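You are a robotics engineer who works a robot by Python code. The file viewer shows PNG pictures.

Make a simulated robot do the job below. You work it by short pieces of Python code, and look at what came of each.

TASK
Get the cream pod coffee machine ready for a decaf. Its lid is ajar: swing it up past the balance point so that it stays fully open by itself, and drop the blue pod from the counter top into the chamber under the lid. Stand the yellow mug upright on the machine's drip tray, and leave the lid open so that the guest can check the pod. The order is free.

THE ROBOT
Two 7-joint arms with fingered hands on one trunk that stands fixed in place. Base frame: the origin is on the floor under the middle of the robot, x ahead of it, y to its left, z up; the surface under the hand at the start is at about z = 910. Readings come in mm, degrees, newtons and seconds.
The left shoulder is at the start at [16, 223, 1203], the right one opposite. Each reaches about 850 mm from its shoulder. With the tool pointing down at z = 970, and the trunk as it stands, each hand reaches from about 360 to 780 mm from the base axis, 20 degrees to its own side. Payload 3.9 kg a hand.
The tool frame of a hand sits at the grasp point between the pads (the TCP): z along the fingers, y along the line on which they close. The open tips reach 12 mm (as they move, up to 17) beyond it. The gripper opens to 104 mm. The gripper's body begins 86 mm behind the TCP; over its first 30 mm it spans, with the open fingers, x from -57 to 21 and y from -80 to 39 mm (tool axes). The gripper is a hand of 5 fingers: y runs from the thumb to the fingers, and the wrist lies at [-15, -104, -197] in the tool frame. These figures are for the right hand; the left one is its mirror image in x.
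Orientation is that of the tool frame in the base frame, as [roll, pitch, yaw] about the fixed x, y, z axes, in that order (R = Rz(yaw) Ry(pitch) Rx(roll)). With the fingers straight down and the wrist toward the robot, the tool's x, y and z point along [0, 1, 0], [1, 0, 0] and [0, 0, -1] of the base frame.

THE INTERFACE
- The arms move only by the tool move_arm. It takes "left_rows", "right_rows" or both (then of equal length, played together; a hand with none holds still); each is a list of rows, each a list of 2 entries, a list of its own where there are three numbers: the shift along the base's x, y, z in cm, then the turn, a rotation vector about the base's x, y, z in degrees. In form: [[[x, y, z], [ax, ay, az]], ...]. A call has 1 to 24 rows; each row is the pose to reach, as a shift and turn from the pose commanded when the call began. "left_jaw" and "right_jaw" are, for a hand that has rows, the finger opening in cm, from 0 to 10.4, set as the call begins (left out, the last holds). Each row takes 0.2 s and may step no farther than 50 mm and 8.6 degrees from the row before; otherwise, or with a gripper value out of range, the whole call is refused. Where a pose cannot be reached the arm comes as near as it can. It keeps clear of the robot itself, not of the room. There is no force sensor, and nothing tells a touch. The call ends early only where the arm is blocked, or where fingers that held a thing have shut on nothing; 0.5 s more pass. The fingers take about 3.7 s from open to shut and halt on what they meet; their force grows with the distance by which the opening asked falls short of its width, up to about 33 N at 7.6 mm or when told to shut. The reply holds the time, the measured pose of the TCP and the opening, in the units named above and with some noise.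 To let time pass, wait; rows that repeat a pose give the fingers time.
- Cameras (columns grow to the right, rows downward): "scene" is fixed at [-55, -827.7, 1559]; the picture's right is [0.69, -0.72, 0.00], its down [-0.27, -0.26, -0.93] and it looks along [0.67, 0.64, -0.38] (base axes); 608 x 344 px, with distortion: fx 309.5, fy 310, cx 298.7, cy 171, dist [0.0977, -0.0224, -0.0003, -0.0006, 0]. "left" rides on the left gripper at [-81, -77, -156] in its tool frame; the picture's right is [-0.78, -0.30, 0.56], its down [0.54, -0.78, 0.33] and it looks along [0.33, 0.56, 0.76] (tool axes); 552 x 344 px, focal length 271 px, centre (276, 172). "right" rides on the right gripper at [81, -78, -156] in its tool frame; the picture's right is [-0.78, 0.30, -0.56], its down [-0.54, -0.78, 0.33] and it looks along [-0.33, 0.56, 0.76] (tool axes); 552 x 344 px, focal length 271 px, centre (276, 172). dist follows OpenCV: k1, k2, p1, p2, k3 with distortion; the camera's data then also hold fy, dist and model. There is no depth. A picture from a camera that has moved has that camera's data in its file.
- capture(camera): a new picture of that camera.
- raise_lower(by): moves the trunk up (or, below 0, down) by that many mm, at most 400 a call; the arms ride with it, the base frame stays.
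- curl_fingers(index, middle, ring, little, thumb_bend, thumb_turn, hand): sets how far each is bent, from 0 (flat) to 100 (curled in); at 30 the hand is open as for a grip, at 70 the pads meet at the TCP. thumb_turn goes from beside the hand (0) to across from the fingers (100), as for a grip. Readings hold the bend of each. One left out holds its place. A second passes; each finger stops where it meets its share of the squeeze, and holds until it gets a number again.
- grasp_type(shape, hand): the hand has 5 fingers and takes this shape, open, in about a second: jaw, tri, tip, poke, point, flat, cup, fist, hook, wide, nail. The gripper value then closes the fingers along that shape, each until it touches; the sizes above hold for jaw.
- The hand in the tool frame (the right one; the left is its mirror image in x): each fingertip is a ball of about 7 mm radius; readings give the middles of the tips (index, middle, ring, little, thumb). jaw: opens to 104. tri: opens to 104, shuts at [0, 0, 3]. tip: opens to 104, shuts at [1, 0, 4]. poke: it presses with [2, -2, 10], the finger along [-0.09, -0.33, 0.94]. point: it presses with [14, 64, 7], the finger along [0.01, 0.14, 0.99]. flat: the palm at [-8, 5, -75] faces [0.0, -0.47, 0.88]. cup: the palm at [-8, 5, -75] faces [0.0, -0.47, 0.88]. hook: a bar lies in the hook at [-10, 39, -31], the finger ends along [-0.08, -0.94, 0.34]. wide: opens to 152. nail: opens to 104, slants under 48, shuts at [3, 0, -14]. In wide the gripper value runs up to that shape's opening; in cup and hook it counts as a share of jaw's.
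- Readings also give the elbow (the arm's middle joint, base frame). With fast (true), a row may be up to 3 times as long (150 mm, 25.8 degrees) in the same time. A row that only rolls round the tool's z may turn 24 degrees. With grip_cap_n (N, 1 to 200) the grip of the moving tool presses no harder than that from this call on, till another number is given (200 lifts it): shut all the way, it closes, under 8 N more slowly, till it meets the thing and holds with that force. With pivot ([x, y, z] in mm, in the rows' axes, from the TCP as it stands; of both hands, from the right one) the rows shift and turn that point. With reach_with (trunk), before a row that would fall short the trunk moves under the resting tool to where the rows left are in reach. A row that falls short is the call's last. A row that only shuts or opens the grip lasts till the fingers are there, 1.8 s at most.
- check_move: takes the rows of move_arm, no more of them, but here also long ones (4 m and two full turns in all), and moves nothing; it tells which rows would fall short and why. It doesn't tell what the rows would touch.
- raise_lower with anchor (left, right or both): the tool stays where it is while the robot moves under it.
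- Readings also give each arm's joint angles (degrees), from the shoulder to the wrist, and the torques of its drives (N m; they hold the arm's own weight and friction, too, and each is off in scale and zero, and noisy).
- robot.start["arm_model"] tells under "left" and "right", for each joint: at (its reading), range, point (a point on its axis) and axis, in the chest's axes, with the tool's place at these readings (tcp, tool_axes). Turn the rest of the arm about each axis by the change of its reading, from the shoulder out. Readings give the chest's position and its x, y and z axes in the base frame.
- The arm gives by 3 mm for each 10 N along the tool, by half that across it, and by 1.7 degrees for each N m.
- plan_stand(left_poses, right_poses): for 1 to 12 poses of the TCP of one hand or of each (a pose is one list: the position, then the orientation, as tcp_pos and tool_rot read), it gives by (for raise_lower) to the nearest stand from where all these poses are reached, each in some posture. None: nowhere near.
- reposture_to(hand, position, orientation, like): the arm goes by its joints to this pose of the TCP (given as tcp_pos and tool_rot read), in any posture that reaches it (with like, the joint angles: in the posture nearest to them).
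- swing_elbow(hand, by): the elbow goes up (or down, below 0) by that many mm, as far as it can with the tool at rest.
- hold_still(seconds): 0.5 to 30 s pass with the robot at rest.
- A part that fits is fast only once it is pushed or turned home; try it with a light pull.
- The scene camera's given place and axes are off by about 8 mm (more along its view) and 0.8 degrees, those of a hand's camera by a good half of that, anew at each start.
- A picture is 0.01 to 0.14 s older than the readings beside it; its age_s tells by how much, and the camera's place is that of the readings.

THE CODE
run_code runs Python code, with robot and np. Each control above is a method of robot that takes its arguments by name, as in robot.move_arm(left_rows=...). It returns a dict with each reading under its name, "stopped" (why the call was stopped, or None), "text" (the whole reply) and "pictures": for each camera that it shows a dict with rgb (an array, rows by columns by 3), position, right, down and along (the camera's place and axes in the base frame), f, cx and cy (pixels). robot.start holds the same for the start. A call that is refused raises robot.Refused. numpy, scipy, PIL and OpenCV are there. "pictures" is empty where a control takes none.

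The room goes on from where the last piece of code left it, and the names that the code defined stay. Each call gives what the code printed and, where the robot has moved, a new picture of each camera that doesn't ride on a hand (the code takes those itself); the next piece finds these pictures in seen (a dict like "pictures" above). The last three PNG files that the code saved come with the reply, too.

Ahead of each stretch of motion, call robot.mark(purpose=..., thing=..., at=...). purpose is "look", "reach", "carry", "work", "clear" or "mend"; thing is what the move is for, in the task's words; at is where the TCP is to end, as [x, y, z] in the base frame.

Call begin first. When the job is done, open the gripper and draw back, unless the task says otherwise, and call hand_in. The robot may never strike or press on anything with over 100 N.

Request:
begin()

```text
The code runs in /workdir/runs/start0.
time_s: 0.0
left_tcp_pos: [296.4, -48.8, 1411.1]
left_tool_rot: [179.9, 0.0, 90.2]
left_finger_gap: 103.3
left_shape: jaw
left_bend: [30.0, 30.0, 30.0, 30.0, 30.0, 97.0]
left_fingertips: [[-6.0, 58.5, 3.0], [11.5, 59.2, 3.2], [27.7, 59.8, 0.1], [42.2, 57.3, -18.8], [0.2, -59.1, 1.3]]
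left_joint angles: [153.6, 7.8, -84.4, 79.4, -66.4, 102.7, -104.3]
left_joint torques: [8.08, 2.86, 3.63, -5.14, -0.83, -0.29, 0.02]
left_elbow: [166.1, 246.8, 1496.2]
right_tcp_pos: [330.5, -387.7, 1433.1]
right_tool_rot: [180.0, -0.2, 90.1]
right_finger_gap: 103.5
right_shape: jaw
right_bend: [30.0, 30.0, 30.0, 30.0, 30.0, 97.0]
right_fingertips: [[6.0, 57.4, 2.5], [-11.1, 58.7, 4.4], [-28.0, 59.0, -0.1], [-43.3, 57.3, -19.2], [-0.6, -58.6, 2.7]]
right_joint angles: [9.6, 134.1, 30.3, 79.9, -51.7, 90.8, -167.3]
right_joint torques: [4.9, 9.28, 4.25, -3.66, -0.2, -0.89, -0.04]
right_elbow: [-0.9, -451.1, 1436.0]
trunk travel left (down, up): [-318.0, 74.0]
chest position: [-23.9, -2.9, 1203.1]
chest axes: [[0.9998, 0.0, -0.0204], [0.0, 1.0, 0.0018], [0.0204, -0.0018, 0.9998]]
at 0 s; pictures: scene
```

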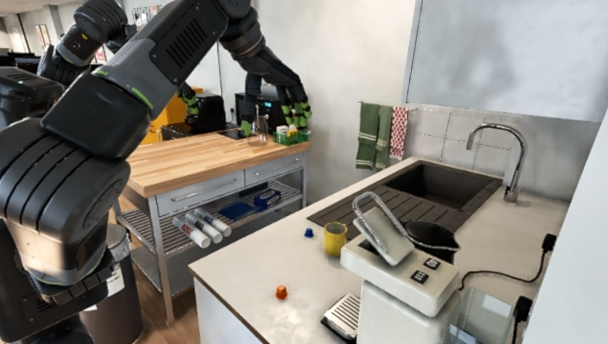

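```python
from PIL import Image
import json
print(robot.start.keys())
print(robot.start['arm_model'])
P={}
for c in ['scene','left','right']:
    r=robot.capture(camera=c)
    p=r['pictures'][c]; P[c]=p
    print(c,{k:v for k,v in p.items() if k!='rgb'})
    im=Image.fromarray(p['rgb']); im=im.resize((im.width*2,im.height*2),Image.LANCZOS); im.save(f'{c}0.png')
```

```text
dict_keys(['stopped', 'text', 'time_s', 'left_tcp_pos', 'left_tool_rot', 'left_finger_gap', 'left_shape', 'left_bend', 'left_fingertips', 'left_joint angles', 'left_joint torques', 'left_elbow', 'right_tcp_pos', 'right_tool_rot', 'right_finger_gap', 'right_shape', 'right_bend', 'right_fingertips', 'right_joint angles', 'right_joint torques', 'right_elbow', 'trunk travel left (down, up)', 'chest position', 'chest axes', 'pictures', 'arm_model'])
{'left': {'at': [153.6, 7.77, -84.38, 79.39, -66.38, 102.72, -104.3], 'range': [[-66.0, 170.0], [-23.0, 147.0], [-147.0, 147.0], [2.0, 144.0], [-164.0, 164.0], [-115.0, 115.0], [-172.0, 172.0]], 'point': [[40.7, 155.7, 0.3], [40.7, 225.2, 0.2], [84.1, 238.7, 87.4], [184.7, 250.3, 294.1], [198.7, 165.3, 342.5], [209.8, -28.8, 409.6], [243.8, -28.9, 366.4]], 'axis': [[0.0, -1.0, 0.0018], [-0.8954, 0.0008, 0.4452], [-0.4411, -0.1368, -0.887], [0.897, -0.0978, -0.431], [-0.0539, 0.9438, -0.3262], [0.7613, 0.2502, 0.5981], [-0.6184, 0.003, 0.7859]], 'slides': [False, False, False, False, False, False, False], 'tcp': [318.3, -44.5, 214.6], 'tool_axes': [[-0.0008, 1.0, -0.0045], [0.9998, 0.0009, 0.0209], [0.0209, -0.0044, -0.9998]]}, 'right': {'at': [9.61, 134.14, 30.31, 79.93, -51.74, 90.79, -167.28], 'range': [[-66.0, 170.0], [-23.0, 147.0], [-147.0, 147.0], [2.0, 144.0], [-164.0, 164.0], [-115.0, 115.0], [-172.0, 172.0]], 'point': [[40.7, -151.4, 0.9], [40.7, -220.9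, 1.0], [29.3, -291.3, 68.6], [18.5, -448.5, 236.4], [86.9, -442.4, 307.5], [242.9, -396.8, 433.5], [276.8, -396.9, 390.2]], 'axis': [[0.0, -1.0, 0.0018], [-0.9861, -0.0003, -0.1664], [-0.1159, -0.7164, 0.688], [-0.6007, 0.6022, 0.5258], [0.7585, 0.2217, 0.6127], [-0.1738, 0.9751, -0.1377], [0.6174, -0.001, -0.7866]], 'slides': [False, False, False, False, False, False, False], 'tcp': [351.2, -382.1, 238.3], 'tool_axes': [[-0.0006, 1.0, -0.0017], [0.9998, 0.0006, 0.0197], [0.0197, -0.0017, -0.9998]]}}
scene {'position': array([ -55. , -827.7, 1559. ]), 'right': array([ 0.6932, -0.7207,  0.    ]), 'down': array([-0.2723, -0.2619, -0.9259]), 'along': array([ 0.6673,  0.6419, -0.3778]), 'f': 309.5, 'cx': 298.7, 'cy': 171.0, 'fy': 310.0, 'dist': array([ 0.0977, -0.0224, -0.0003, -0.0006,  0.    ]), 'model': 'radial', 'age_s': 0.024}
left {'position': array([ 218.4, -130.9, 1566.6]), 'right': array([-0.2937, -0.777 , -0.5568]), 'down': array([-0.7775,  0.5331, -0.3337]), 'along': array([ 0.5561,  0.3348, -0.7607]), 'f': 270.6, 'cx': 276.0, 'cy': 172.0, 'age_s': 0.029}
right {'position': array([ 253.1, -307. , 1587.6]), 'right': array([ 0.2974, -0.7765,  0.5555]), 'down': array([-0.7756, -0.5358, -0.3337]), 'along': array([ 0.5567, -0.3316, -0.7616]), 'f': 270.6, 'cx': 276.0, 'cy': 172.0, 'age_s': 0.037}
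at 0 s; pictures: scene0.png, left0.png, right0.png
```

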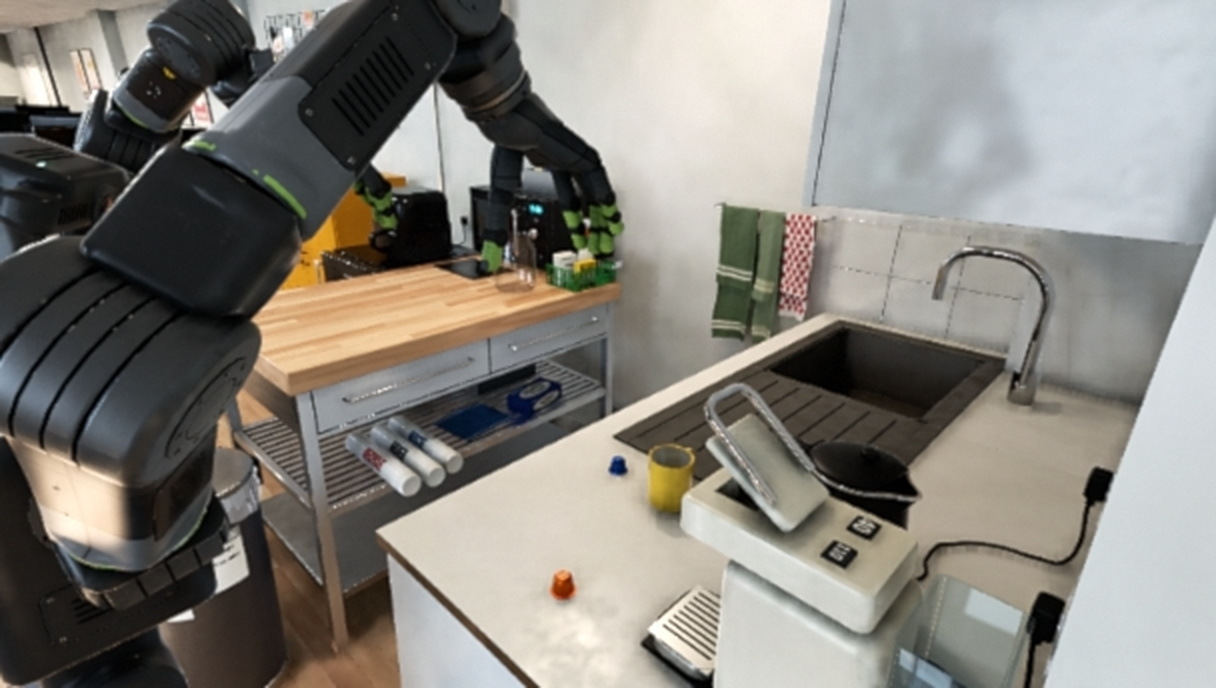

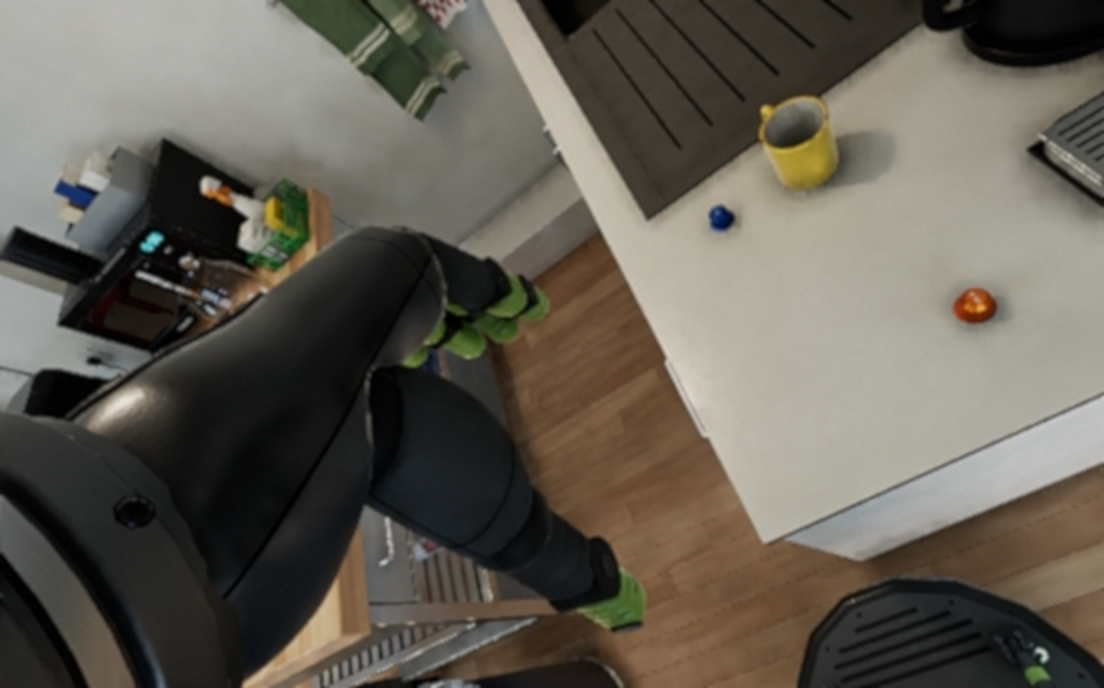

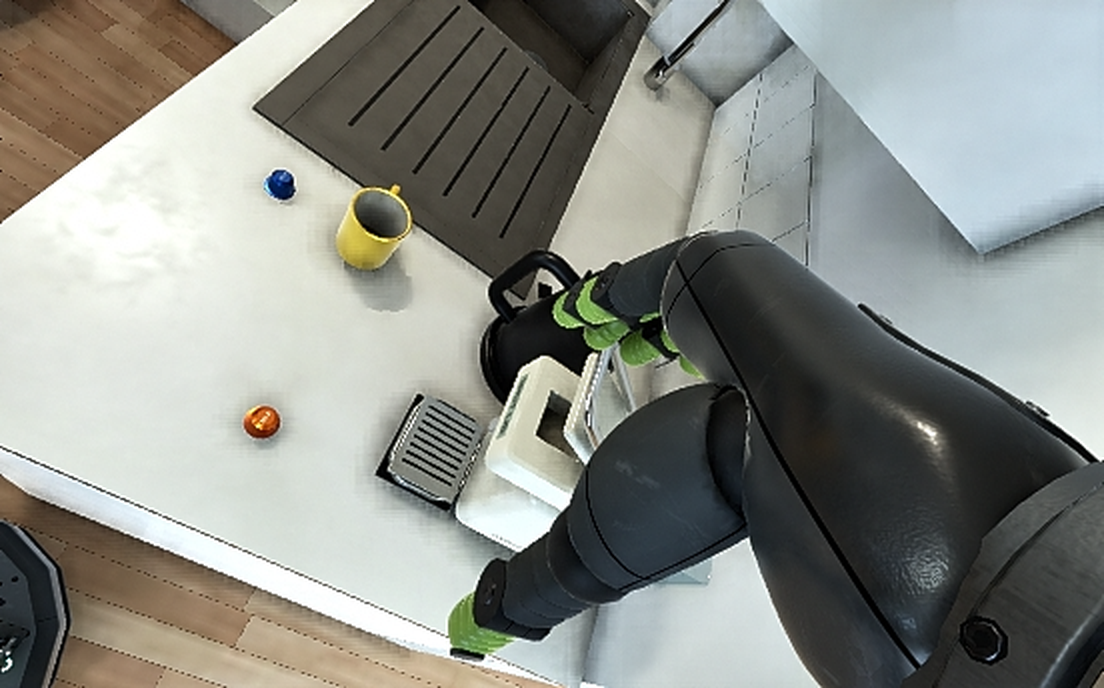

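```python
import cv2
from scipy.spatial.transform import Rotation as Rot
from PIL import ImageDraw
def ray(p,u,v):
    if 'dist' in p:
        K=np.array([[p['f'],0,p['cx']],[0,p['fy'],p['cy']],[0,0,1]])
        x,y=cv2.undistortPoints(np.array([[[u,v]]],float),K,np.array(p['dist']))[0,0]
    else:
        x,y=(u-p['cx'])/p['f'],(v-p['cy'])/p['f']
    d=p['right']*x+p['down']*y+p['along']
    return np.array(p['position'],float),d/np.linalg.norm(d)
def onz(p,u,v,z):
    o,d=ray(p,u,v); return o+d*(z-o[2])/d[2]
def proj(p,X):
    X=np.atleast_2d(np.array(X,float))-p['position']
    c=np.stack([X@p['right'],X@p['down'],X@p['along']],1)
    if 'dist' in p:
        K=np.array([[p['f'],0,p['cx']],[0,p['fy'],p['cy']],[0,0,1]])
        return cv2.projectPoints(c,np.zeros(3),np.zeros(3),K,np.array(p['dist']))[0][:,0]
    return np.stack([p['cx']+p['f']*c[:,0]/c[:,2],p['cy']+p['f']*c[:,1]/c[:,2]],1)
def tri(obs):
    A=np.zeros((3,3));b=np.zeros(3);R=[]
    for p,u,v in obs:
        o,d=ray(p,u,v);M=np.eye(3)-np.outer(d,d);A+=M;b+=M@o;R.append((o,M))
    X=np.linalg.solve(A,b)
    return X.round(1),[round(float(np.linalg.norm(M@(X-o))),1) for o,M in R]
def zoom(p,box,s,name,pts=None,lines=None,step=10,gamma=None):
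    x0,y0,x1,y1=box
    a=p['rgb']
    if gamma: a=(255*(a/255.)**gamma).astype(np.uint8)
    im=Image.fromarray(a).crop(box).resize(((x1-x0)*s,(y1-y0)*s),Image.BICUBIC)
    d=ImageDraw.Draw(im)
    for x in range((x0//step+1)*step,x1,step):
        X=(x-x0+.5)*s; d.line([X,0,X,6],fill=(255,0,0)); d.text((X-8,7),str(x),fill=(255,0,0))
        for y in range((y0//step+1)*step,y1,step):
            Y=(y-y0+.5)*s; d.point([X,Y],fill=(255,0,255));d.point([X+1,Y],fill=(255,0,255))
    for y in range((y0//step+1)*step,y1,step):
        Y=(y-y0+.5)*s; d.line([0,Y,6,Y],fill=(255,0,0)); d.text((8,Y-5),str(y),fill=(255,0,0))
    f=lambda q:((q[0]-x0+.5)*s,(q[1]-y0+.5)*s)
    if pts is not None:
        for q in proj(p,pts):
            X,Y=f(q); d.ellipse([X-2,Y-2,X+2,Y+2],outline=(0,255,255))
    if lines is not None:
        for L in lines:
            d.line([f(q) for q in proj(p,L)],fill=(255,0,0),width=1)
    im.save(name)
zoom(P['scene'],(310,180,480,344),6,'a.png')
zoom(P['right'],(180,120,330,290),6,'b.png')
zoom(P['right'],(110,70,230,150),8,'c.png')
```

```text
at 0 s; pictures: a.png, b.png, c.png
```

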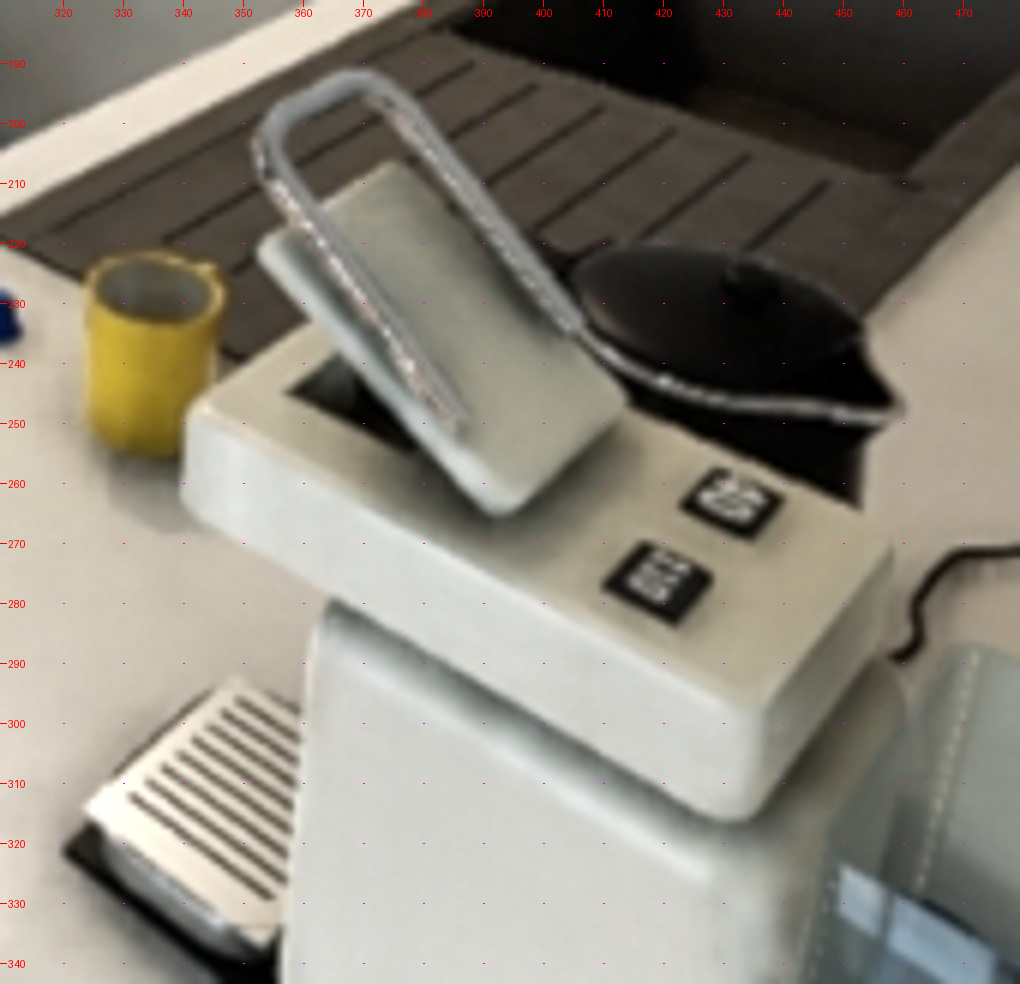

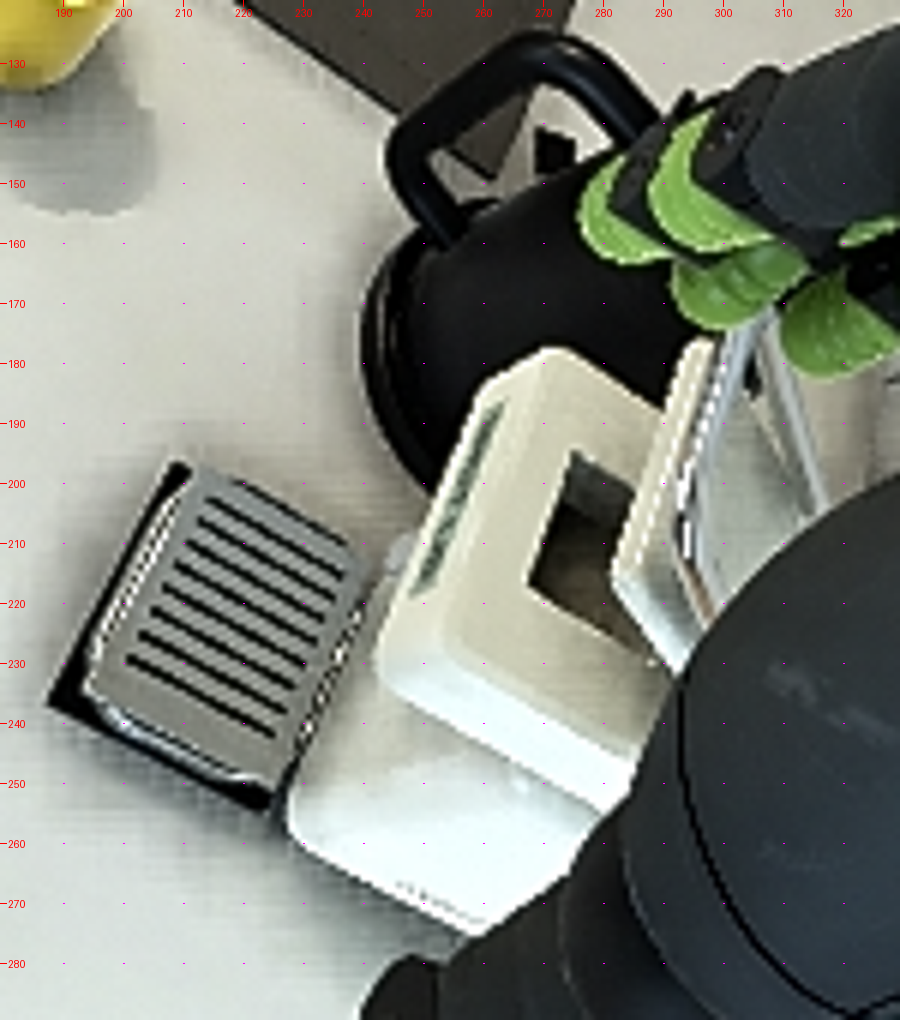

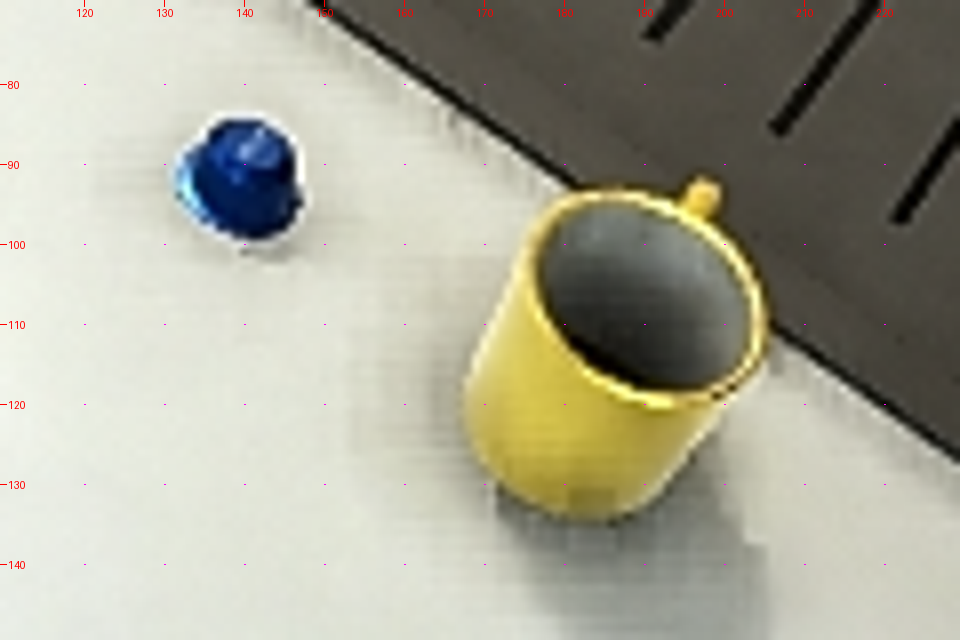

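```python
zoom(P['scene'],(265,210,365,310),9,'a.png')
zoom(P['left'],(310,30,430,130),8,'b.png')
zoom(P['left'],(452,30,552,170),7,'c.png')
```

```text
at 0 s; pictures: a.png, b.png, c.png
```

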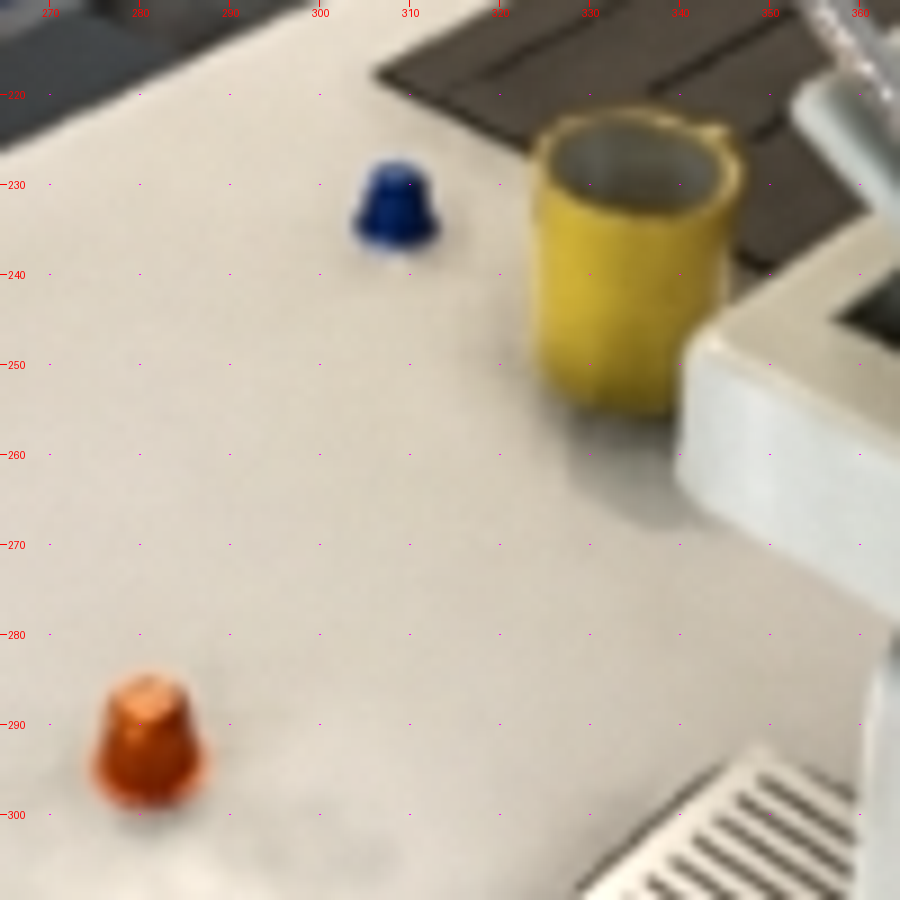

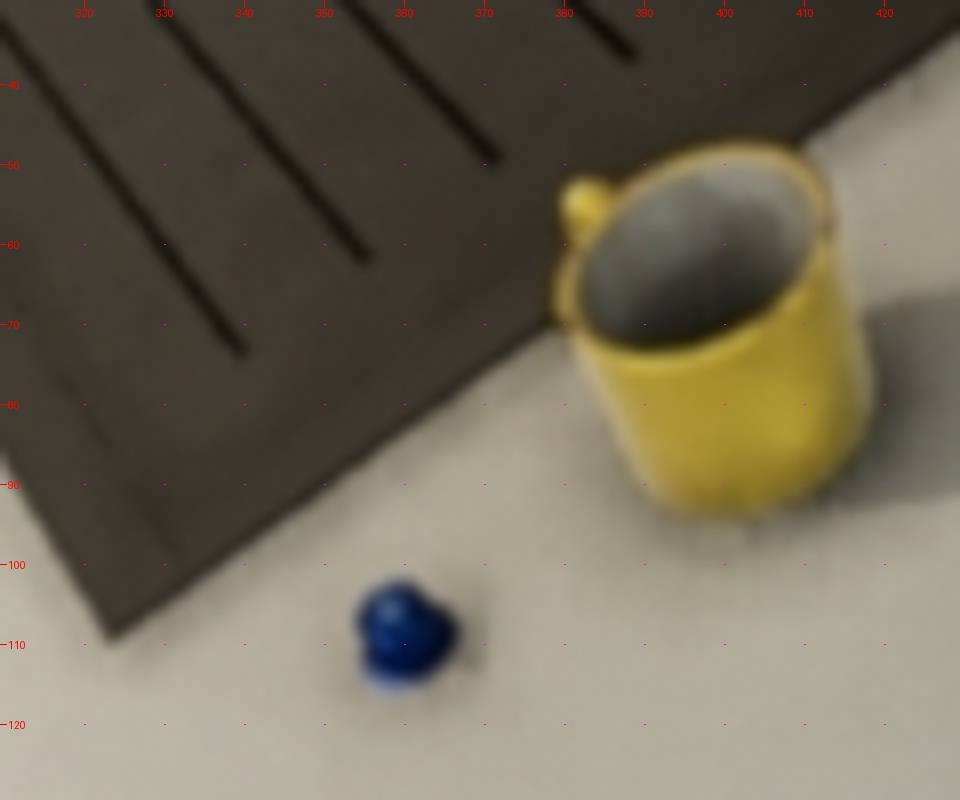

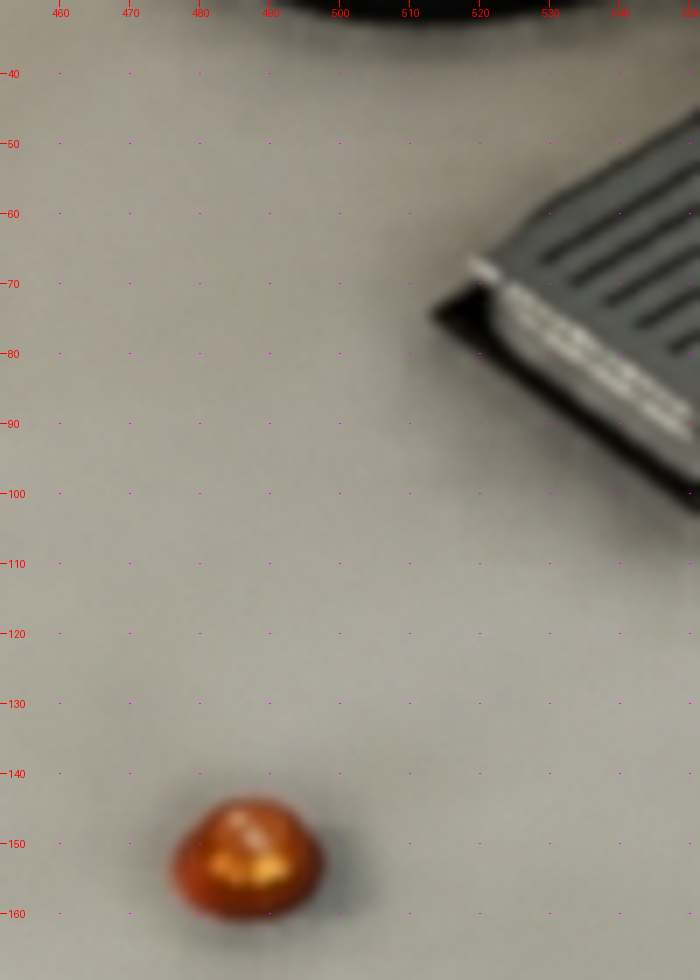

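```python
S,L,Rr=P['scene'],P['left'],P['right']
feat={
'sinkcorner':[(S,306,217.8),(L,323,109.8),(Rr,126,53.7)],
'bluetop':[(S,308.4,229),(L,358.5,106),(Rr,141,87.7)],
'mugrim':[(S,335.3,227.7),(L,396.2,61.3),(Rr,190.1,106.7)],
'orangetop':[(S,281,287),(L,487.5,148.5),(Rr,131.5,210.5)],
'slot1front':[(S,348.8,295.5),(L,528.8,67.2),(Rr,213.5,202.3)],
'slot8front':[(S,331,311.8),(Rr,200.5,229.2)],
'slot8back':[(S,355,329),(Rr,225.3,242.3)],
'basecornerA':[(L,512.7,74.5),(Rr,208.5,196)],
'basecornerB':[(S,319.7,321.3),(Rr,187,236.7)],
'chamberFR':[(S,357,244.7),(Rr,267.3,217)],
'lidcornerR':[(S,352.5,221),(Rr,282,214.5)],
'countercorner':[(S,187.8,265.5),(L,381.5,271)],
'handle':[(S,344,224),(L,382.5,54.5),(Rr,197.5,93.5)],
'barR':[(S,353.5,203),(Rr,294,210)],
'barL':[(S,369,193),(Rr,305,171)],
}
for k,o in feat.items(): print(k,*tri(o), tri(o[1:])[0] if len(o)==3 else '')
for nm,p,uv in [('blue',Rr,(139.3,92.8)),('blue',L,(360.5,110)),('blue',S,(308.5,234.5))]: print(nm,onz(p,*uv,910))
```

```text
sinkcorner [803.2 -57.9 885.2] [13.8, 10.8, 5.4] [778.3 -67.8 925.7]
bluetop [ 717.1 -149.4  909.8] [13.3, 9.3, 6.7] [ 698.7 -154.3  945.9]
mugrim [ 711.5 -278.5  975.8] [12.7, 10.2, 5.0] [ 692.1 -276.9 1009.8]
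orangetop [ 428.1 -303.8  915.7] [9.9, 10.4, 1.0] [ 424.7 -302.   943.3]
slot1front [ 539.3 -461.3  916.3] [11.8, 8.8, 4.0] [ 532.8 -454.3  943.4]
slot8front [ 458.9 -459.5  910.7] [7.2, 7.2] 
slot8back [ 458.9 -533.5  911.7] [7.3, 7.3] 
basecornerA [ 552.6 -441.   915.5] [0.4, 0.4] 
basecornerB [ 433.9 -443.1  885.5] [7.4, 7.4] 
chamberFR [ 470.4 -514.4 1139.6] [7.1, 7.1] 
lidcornerR [ 455.7 -507.7 1205.6] [7.6, 7.6] 
countercorner [307.4  13.1 883.2] [9.1, 9.1] 
handle [ 773.8 -271.7  960.3] [13.2, 8.6, 6.0] [ 758.3 -271.4  987.4]
barR [ 454.3 -505.4 1247.6] [4.7, 4.7] 
barL [ 529.  -500.1 1247.3] [9.4, 9.4] 
blue [ 707.53240341 -150.98049584  910.        ]
blue [ 710.04070777 -153.83751982  910.        ]
blue [ 670.60854985 -179.85708438  910.        ]
at 0 s; pictures: none, as the robot has not moved
```

```python
st=robot.start
def Rm(rpy): return Rot.from_euler('xyz',rpy,degrees=True).as_matrix()
def tips(r,h):
    return np.array(r[h+'_tcp_pos'])+np.array(r[h+'_fingertips'])@Rm(r[h+'_tool_rot']).T
zoom(S,(170,60,320,150),7,'a.png',pts=np.vstack([tips(st,'right'),tips(st,'left')]))
zoom(S,(300,150,510,240),6,'b.png',gamma=0.7)
zoom(Rr,(115,0,335,130),5,'c.png',gamma=0.8)
```

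```text
at 0 s; pictures: a.png, b.png, c.png
```

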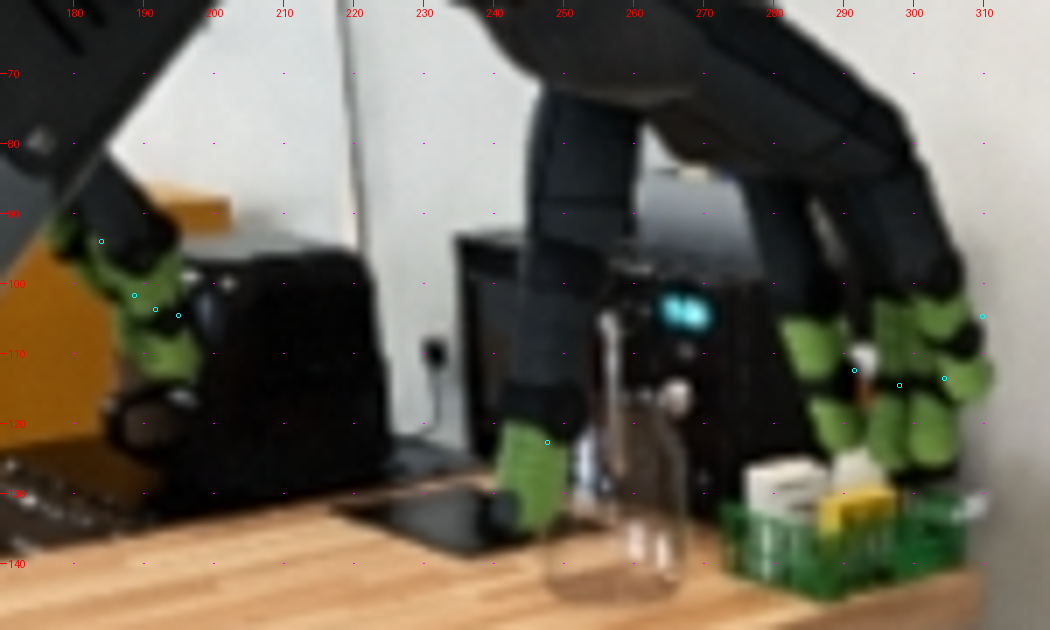

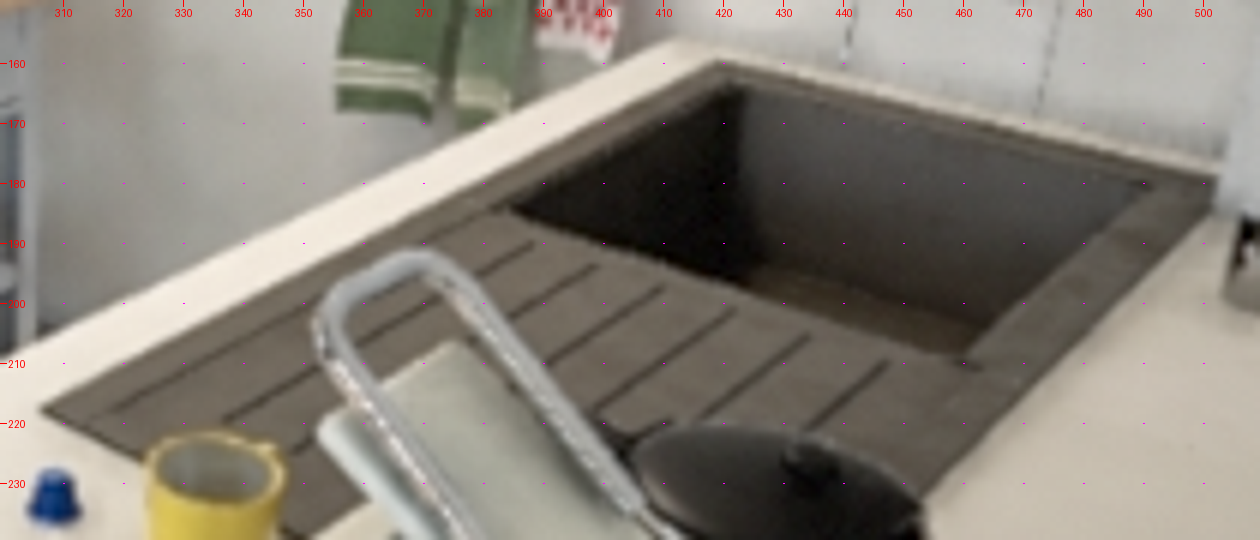

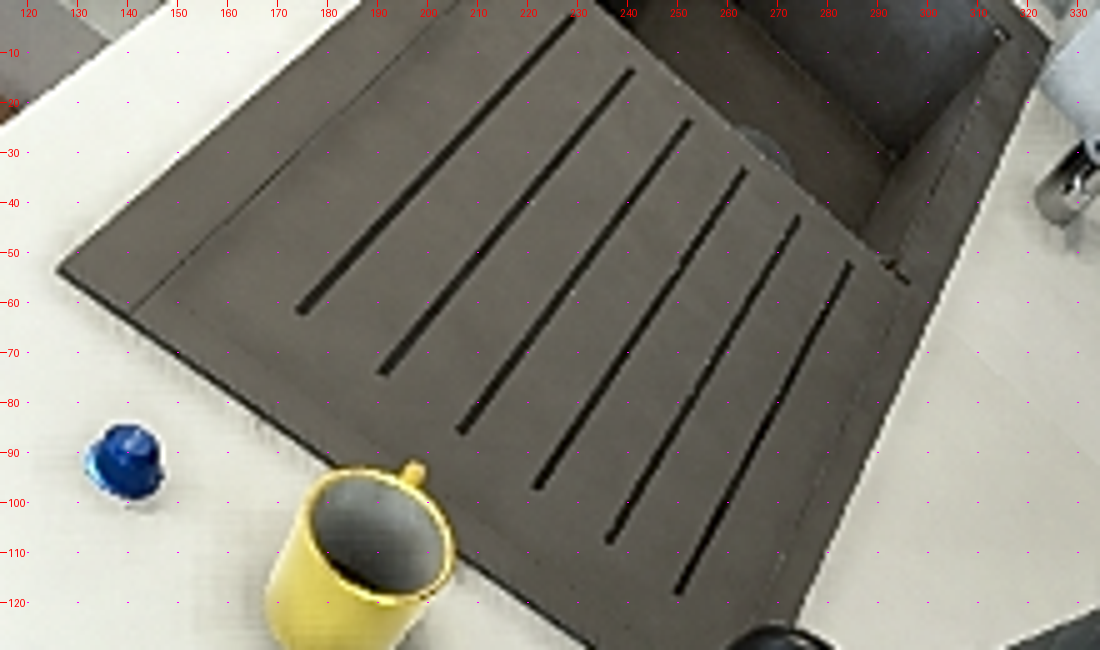

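```python
zoom(Rr,(200,110,380,344),4,'a.png',pts=tips(st,'right'))
zoom(L,(172,110,352,344),4,'b.png',pts=tips(st,'left'))
zoom(L,(240,0,480,120),5,'c.png',gamma=0.7)
print(proj(S,tips(st,'right')),proj(S,tips(st,'left')))
print(proj(Rr,tips(st,'right')),proj(L,tips(st,'left')))
```

```text
[[291.54880555 112.47929476]
 [298.06369977 114.58706565]
 [304.38642866 113.55519535]
 [309.78719436 104.78148629]
 [247.66213884 122.72601821]] [[194.93558729 104.58455564]
 [191.7515859  103.7498465 ]
 [188.67706996 101.75566282]
 [183.97464508  93.99678542]
 [147.20025262 109.51226813]]
[[289.33036219 156.9567822 ]
 [303.84580512 167.93556242]
 [322.05352174 176.61050661]
 [351.39308598 180.74802763]
 [244.09445176 312.28515931]] [[262.357872   156.62242793]
 [246.52988866 167.59867405]
 [230.053762   176.05311528]
 [202.00174743 180.45732672]
 [306.99825276 312.02937605]]
at 0 s; pictures: a.png, b.png, c.png
```

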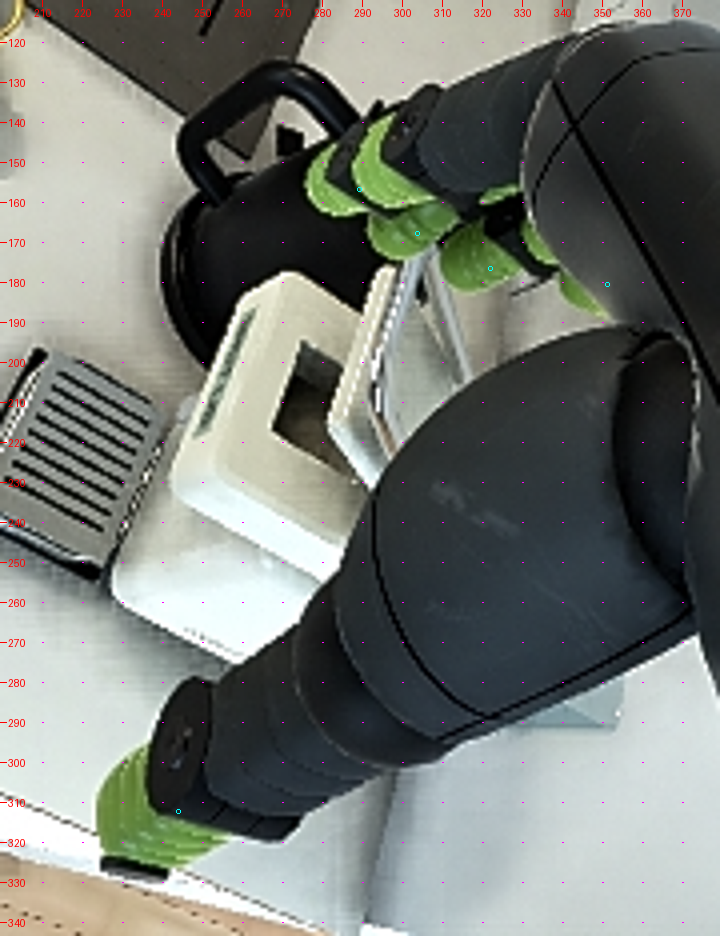

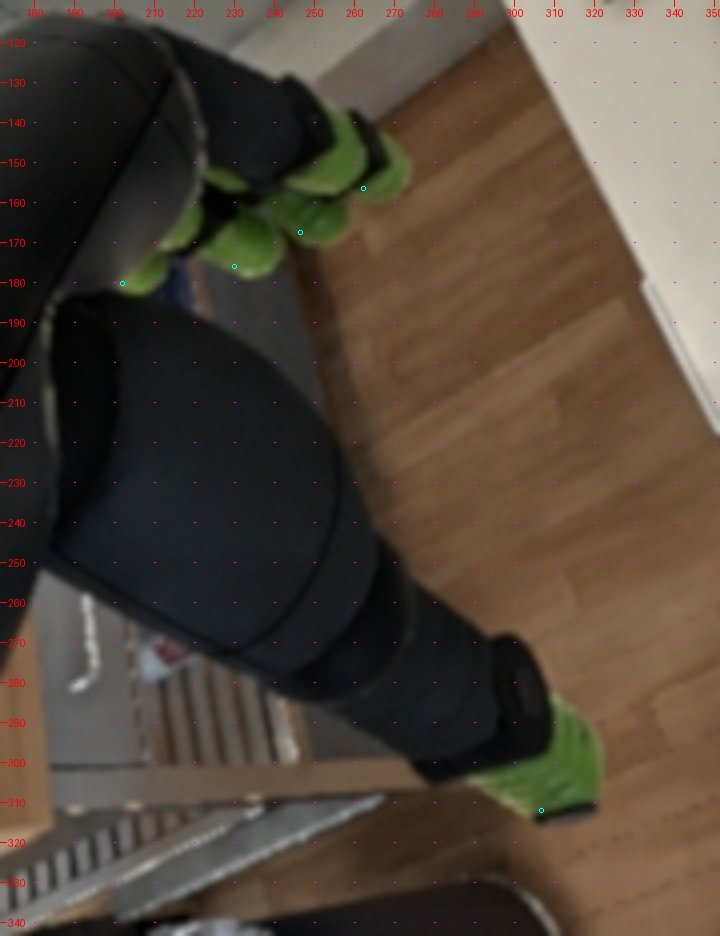

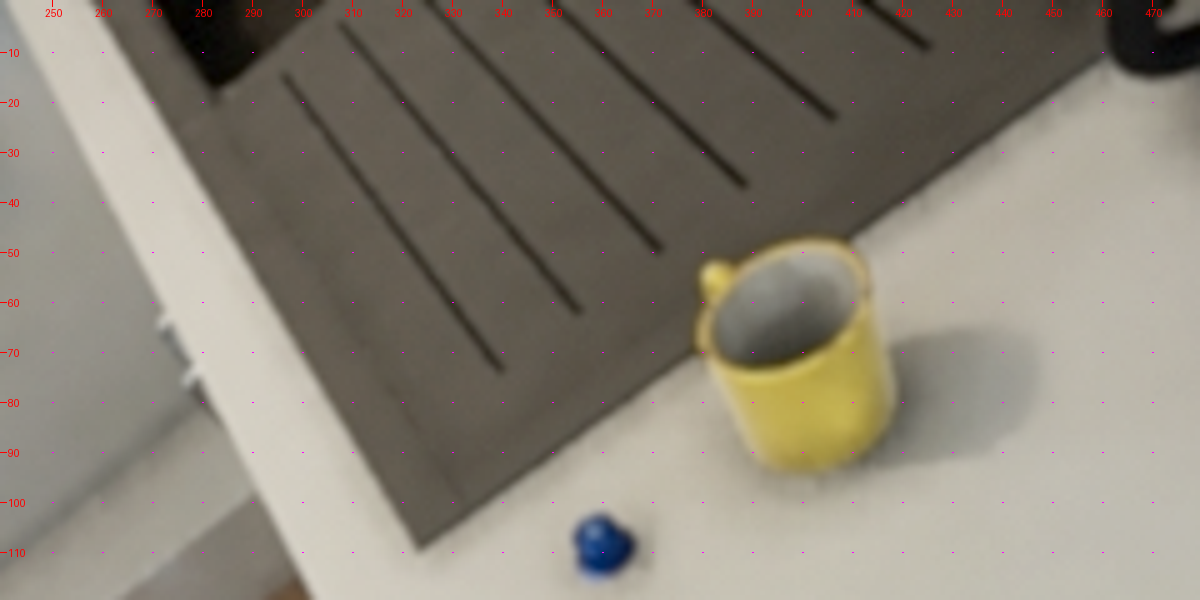

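```python
from scipy.optimize import least_squares
S['cam']='scene';L['cam']='left';Rr['cam']='right'
CAL={c:np.zeros(6) for c in ['scene','left','right']}
def cor(p,cal=None):
    if 'raw' in p: p=p['raw']
    c=(cal or CAL)[p['cam']]
    A=np.stack([p['right'],p['down'],p['along']],1)
    U,_,Vt=np.linalg.svd(A);A=U@Vt
    B=A@Rot.from_rotvec(np.radians(c[3:])).as_matrix()
    q=dict(p);q['raw']=p;q['position']=p['position']+A@c[:3];q['right'],q['down'],q['along']=B.T
    return q
F={k:list(v) for k,v in feat.items() if k not in('barR','barL','handle')}
F.update({
'g1n':[(L,340,74),(Rr,174.2,62.2),(S,336.3,219.6)],
'g2n':[(L,355.7,62.2),(Rr,190.7,74.3)],
'g3n':[(L,371.8,49.7),(Rr,206.5,86)],
'g4n':[(L,388.8,36.8),(Rr,221.6,97.2)],
'g5n':[(L,406.7,23.3),(Rr,236,108)],
'g6n':[(L,425.5,9),(Rr,249.8,118.4)],
'g1f':[(L,296,14),(Rr,229,2.5),(S,388.3,189.8)],
'g2f':[(L,307.5,4.5),(Rr,240.8,13.2),(S,399,193.5)],
'g3f':[(Rr,252.3,23.2),(S,410,197.2)],
'g4f':[(Rr,263.5,33),(S,421.8,201.2)],
'g5f':[(Rr,274.3,42.6),(S,434.3,205.3)],
'g6f':[(Rr,284.6,51.7),(S,447.3,209.6)],
'sinkfar':[(Rr,324.5,8),(S,504,179)],
})
# known points (pic,u,v,X,sigma_px)
KN=[]
for X,uv in zip(tips(st,'right'),[(289,120),(296.5,123),(303,122),(308,113),(245.5,131)]): KN.append((S,*uv,X,1.5))
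for X,uv in zip(tips(st,'left')[:1],[(194.5,110.5)]): KN.append((S,*uv,X,1.5))
for X,uv in zip(tips(st,'right')[:3],[(285,154.5),(300.5,165.5),(318.5,173.5)]): KN.append((Rr,*uv,X,2.5))
for X,uv in zip(tips(st,'left')[:3],[(265,151),(250,162),(233,170)]): KN.append((L,*uv,X,2.5))
ZP={'countercorner':(910,3),'basecornerA':(912,3),'basecornerB':(912,3),'sinkcorner':(912,3)}
GROUP=[[k for k in F if k[0]=='g']+['sinkfar','sinkcorner'],['slot1front','slot8front','slot8back']]
def bundle(verbose=True):
    global CAL,PT
    ks=list(F)
    x0=np.concatenate([CAL['scene'],CAL['left'],CAL['right']]+[tri([(cor(p),u,v) for p,u,v in F[k]])[0] for k in ks])
    def res(x,det=False):
        cal={'scene':x[:6],'left':x[6:12],'right':x[12:18]}
        X=dict(zip(ks,x[18:].reshape(-1,3)))
        cache={}
        def C(p):
            if id(p) not in cache: cache[id(p)]=cor(p,cal)
            return cache[id(p)]
        r=[x[:6]/[6,6,10,.7,.7,.7],x[6:12]/[3,3,5,.4,.4,.4],x[12:18]/[3,3,5,.4,.4,.4]]
        for k in ks:
            e=[(proj(C(p),X[k])[0]-[u,v]) for p,u,v in F[k]]
            if det: print(k,X[k].round(1),np.round(e,1).tolist())
            r+= [q/0.6 for q in e]
        for p,u,v,Y,s in KN:
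            e=proj(C(p),Y)[0]-[u,v]; r.append(e/s)
            if det: print('kn',p['cam'],e.round(1))
        for k,(z,s) in ZP.items(): r.append([(X[k][2]-z)/s])
        for g in GROUP:
            z=np.array([X[k][2] for k in g]); r.append((z-z.mean())/1.0)
        return np.concatenate(r)
    s=least_squares(res,x0,loss='soft_l1',f_scale=2)
    x=s.x;CAL={'scene':x[:6],'left':x[6:12],'right':x[12:18]};PT=dict(zip(ks,x[18:].reshape(-1,3)))
    if verbose: res(x,True)
    print({k:v.round(2) for k,v in CAL.items()})
bundle()
for k in ('barR','barL','handle'): print(k,tri([(cor(p),u,v) for p,u,v in feat[k]]))
```

```text
sinkcorner [790.3 -65.8 911.5] [[0.1, 0.2], [0.2, -0.1], [-0.1, -0.2]]
bluetop [ 707.  -154.6  934.3] [[0.1, 0.1], [-0.3, -0.5], [-0.3, 0.4]]
mugrim [ 702.1 -280.6  997.1] [[-0.3, 0.1], [0.0, 0.2], [0.4, -0.1]]
orangetop [ 425.9 -304.1  936.1] [[-0.3, 0.2], [0.5, 0.4], [0.2, -1.5]]
slot1front [ 534.3 -459.7  936.8] [[-0.2, 0.1], [-0.2, -0.1], [0.3, 0.2]]
slot8front [ 457.1 -459.9  936.8] [[0.0, -0.0], [-0.0, 0.0]]
slot8back [ 457.4 -532.1  936.7] [[-0.1, -0.0], [0.1, 0.0]]
basecornerA [ 552.4 -444.7  911.9] [[-0.2, -0.3], [-0.1, 0.4]]
basecornerB [ 433.  -443.9  912.2] [[0.2, -0.0], [-0.1, 0.1]]
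chamberFR [ 467.9 -513.6 1157.9] [[-0.0, 0.0], [0.0, -0.0]]
lidcornerR [ 453.5 -507.2 1222. ] [[0.3, -0.2], [-0.2, 0.1]]
countercorner [306.9   5.9 909.4] [[0.1, -0.1], [0.0, 0.1]]
g1n [ 869.  -166.1  911.6] [[-0.0, 0.2], [-0.2, -0.1], [0.6, 0.3]]
g2n [ 869.4 -222.6  911.4] [[-0.1, -0.0], [0.0, 0.1]]
g3n [ 869.8 -278.6  911.4] [[0.0, 0.1], [0.1, -0.0]]
g4n [ 869.6 -334.6  911.4] [[0.0, 0.0], [0.0, -0.0]]
g5n [ 869.1 -390.6  911.4] [[0.0, 0.1], [0.1, -0.0]]
g6n [ 868.7 -446.8  911.4] [[0.0, 0.1], [0.1, -0.1]]
g1f [1287.6 -167.3  911.4] [[0.0, 0.1], [0.0, -0.1], [0.1, 0.1]]
g2f [1285.7 -223.   911.2] [[0.0, -0.4], [-0.1, 0.0], [-0.3, -0.0]]
g3f [1286.9 -279.1  911.3] [[0.1, 0.1], [-0.1, -0.2]]
g4f [1287.1 -335.3  911.3] [[0.1, 0.2], [-0.1, -0.3]]
g5f [1286.9 -391.6  911.3] [[0.1, 0.2], [-0.1, -0.3]]
g6f [1286.7 -446.9  911.3] [[0.0, 0.2], [-0.1, -0.4]]
sinkfar [1840.5 -526.7  911.6] [[-0.3, -0.3], [0.2, 0.5]]
kn scene [1.  0.4]
kn scene [-0.1 -0.4]
kn scene [-0.3 -0.3]
kn scene [0.1 0.1]
kn scene [ 0.2 -0.3]
kn scene [-0.4  0.6]
kn right [1.1 0.2]
kn right [0.4 0.3]
kn right [0.7 0.9]
kn left [-0.6  0.9]
kn left [-1.1  0.7]
kn left [-0.2  1. ]
{'scene': array([ 3.7 , -6.61,  0.68,  0.85,  0.04, -0.46]), 'left': array([-1.66,  4.69, -6.  ,  0.09,  0.06, -0.09]), 'right': array([ 2.68,  1.46,  0.95, -0.07, -0.02,  0.21])}
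barR (array([ 451.8, -504.9, 1262.9]), [2.3, 2.3])
barL (array([ 524.4, -500.2, 1263.2]), [1.7, 1.7])
handle (array([ 763.2, -274. ,  982.2]), [0.9, 1.3, 0.6])
at 0 s; pictures: none, as the robot has not moved
```

```python
Sc,Lc,Rc=cor(S),cor(L),cor(Rr)
zt=1158
for nm,p,uv in [('chamFL',Rc,(275,194.3)),('chamFR',Rc,(267.3,217)),('chamRside',Rc,(285,227.5)),('chamRside s',Sc,(378.5,254.5)),
 ('headFL',Rc,(272,176.5)),('headFR',Rc,(252,228)),('headFR s',Sc,(341,247)),('headBR',Sc,(435,298.5)),('headBL',Sc,(458.5,268.5)),
 ('btn110',Sc,(419,276.5)),('btn40',Sc,(431.3,263.3)),('lidBR',Sc,(392.5,265.5)),('lidBL',Sc,(413.5,248))]:
    print(nm,onz(p,*uv,zt).round(1))
for nm,p,uv in [('trayFL',Rc,(213,197)),('trayFR',Rc,(194,235)),('trayBR',Rc,(225,251)),('trayBL',Rc,(240.5,211)),('baseBR',Rc,(224,255))]:
    print(nm,onz(p,*uv,937).round(1))
def circ(c,r,n=40):
    t=np.linspace(0,2*np.pi,n); return np.array(c)+np.stack([r*np.cos(t),r*np.sin(t),0*t],1)
ln=[circ([702,-280.6,997],37),circ([702,-280.6,910],35),circ([707,-154.6,911],18.5),circ([707,-154.6,937],11)]
zoom(Rc,(120,70,230,150),8,'a.png',lines=ln)
zoom(Sc,(295,210,365,270),12,'b.png',lines=ln)
zoom(Lc,(340,35,430,125),9,'c.png',lines=ln)
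```

```text
chamFL [ 519.6 -512.6 1158. ]
chamFR [ 467.8 -513.6 1158. ]
chamRside [ 468.2 -557.3 1158. ]
chamRside s [ 470.5 -565.8 1158. ]
headFL [ 551.6 -492.6 1158. ]
headFR [ 433.3 -492.3 1158. ]
headFR s [ 435.2 -493.7 1158. ]
headBR [ 430.9 -698.  1158. ]
headBL [ 544.2 -698.3 1158. ]
btn110 [ 465.5 -654.8 1158. ]
btn40 [ 521.6 -655.1 1158. ]
lidBR [ 458.8 -604.  1158. ]
lidBL [ 545.9 -607.1 1158. ]
trayFL [ 546.4 -451.2  937. ]
trayFR [ 437.6 -452.2  937. ]
trayBR [ 437.7 -540.1  937. ]
trayBL [ 551.8 -536.1  937. ]
baseBR [ 427.9 -541.8  937. ]
at 0 s; pictures: a.png, b.png, c.png
```

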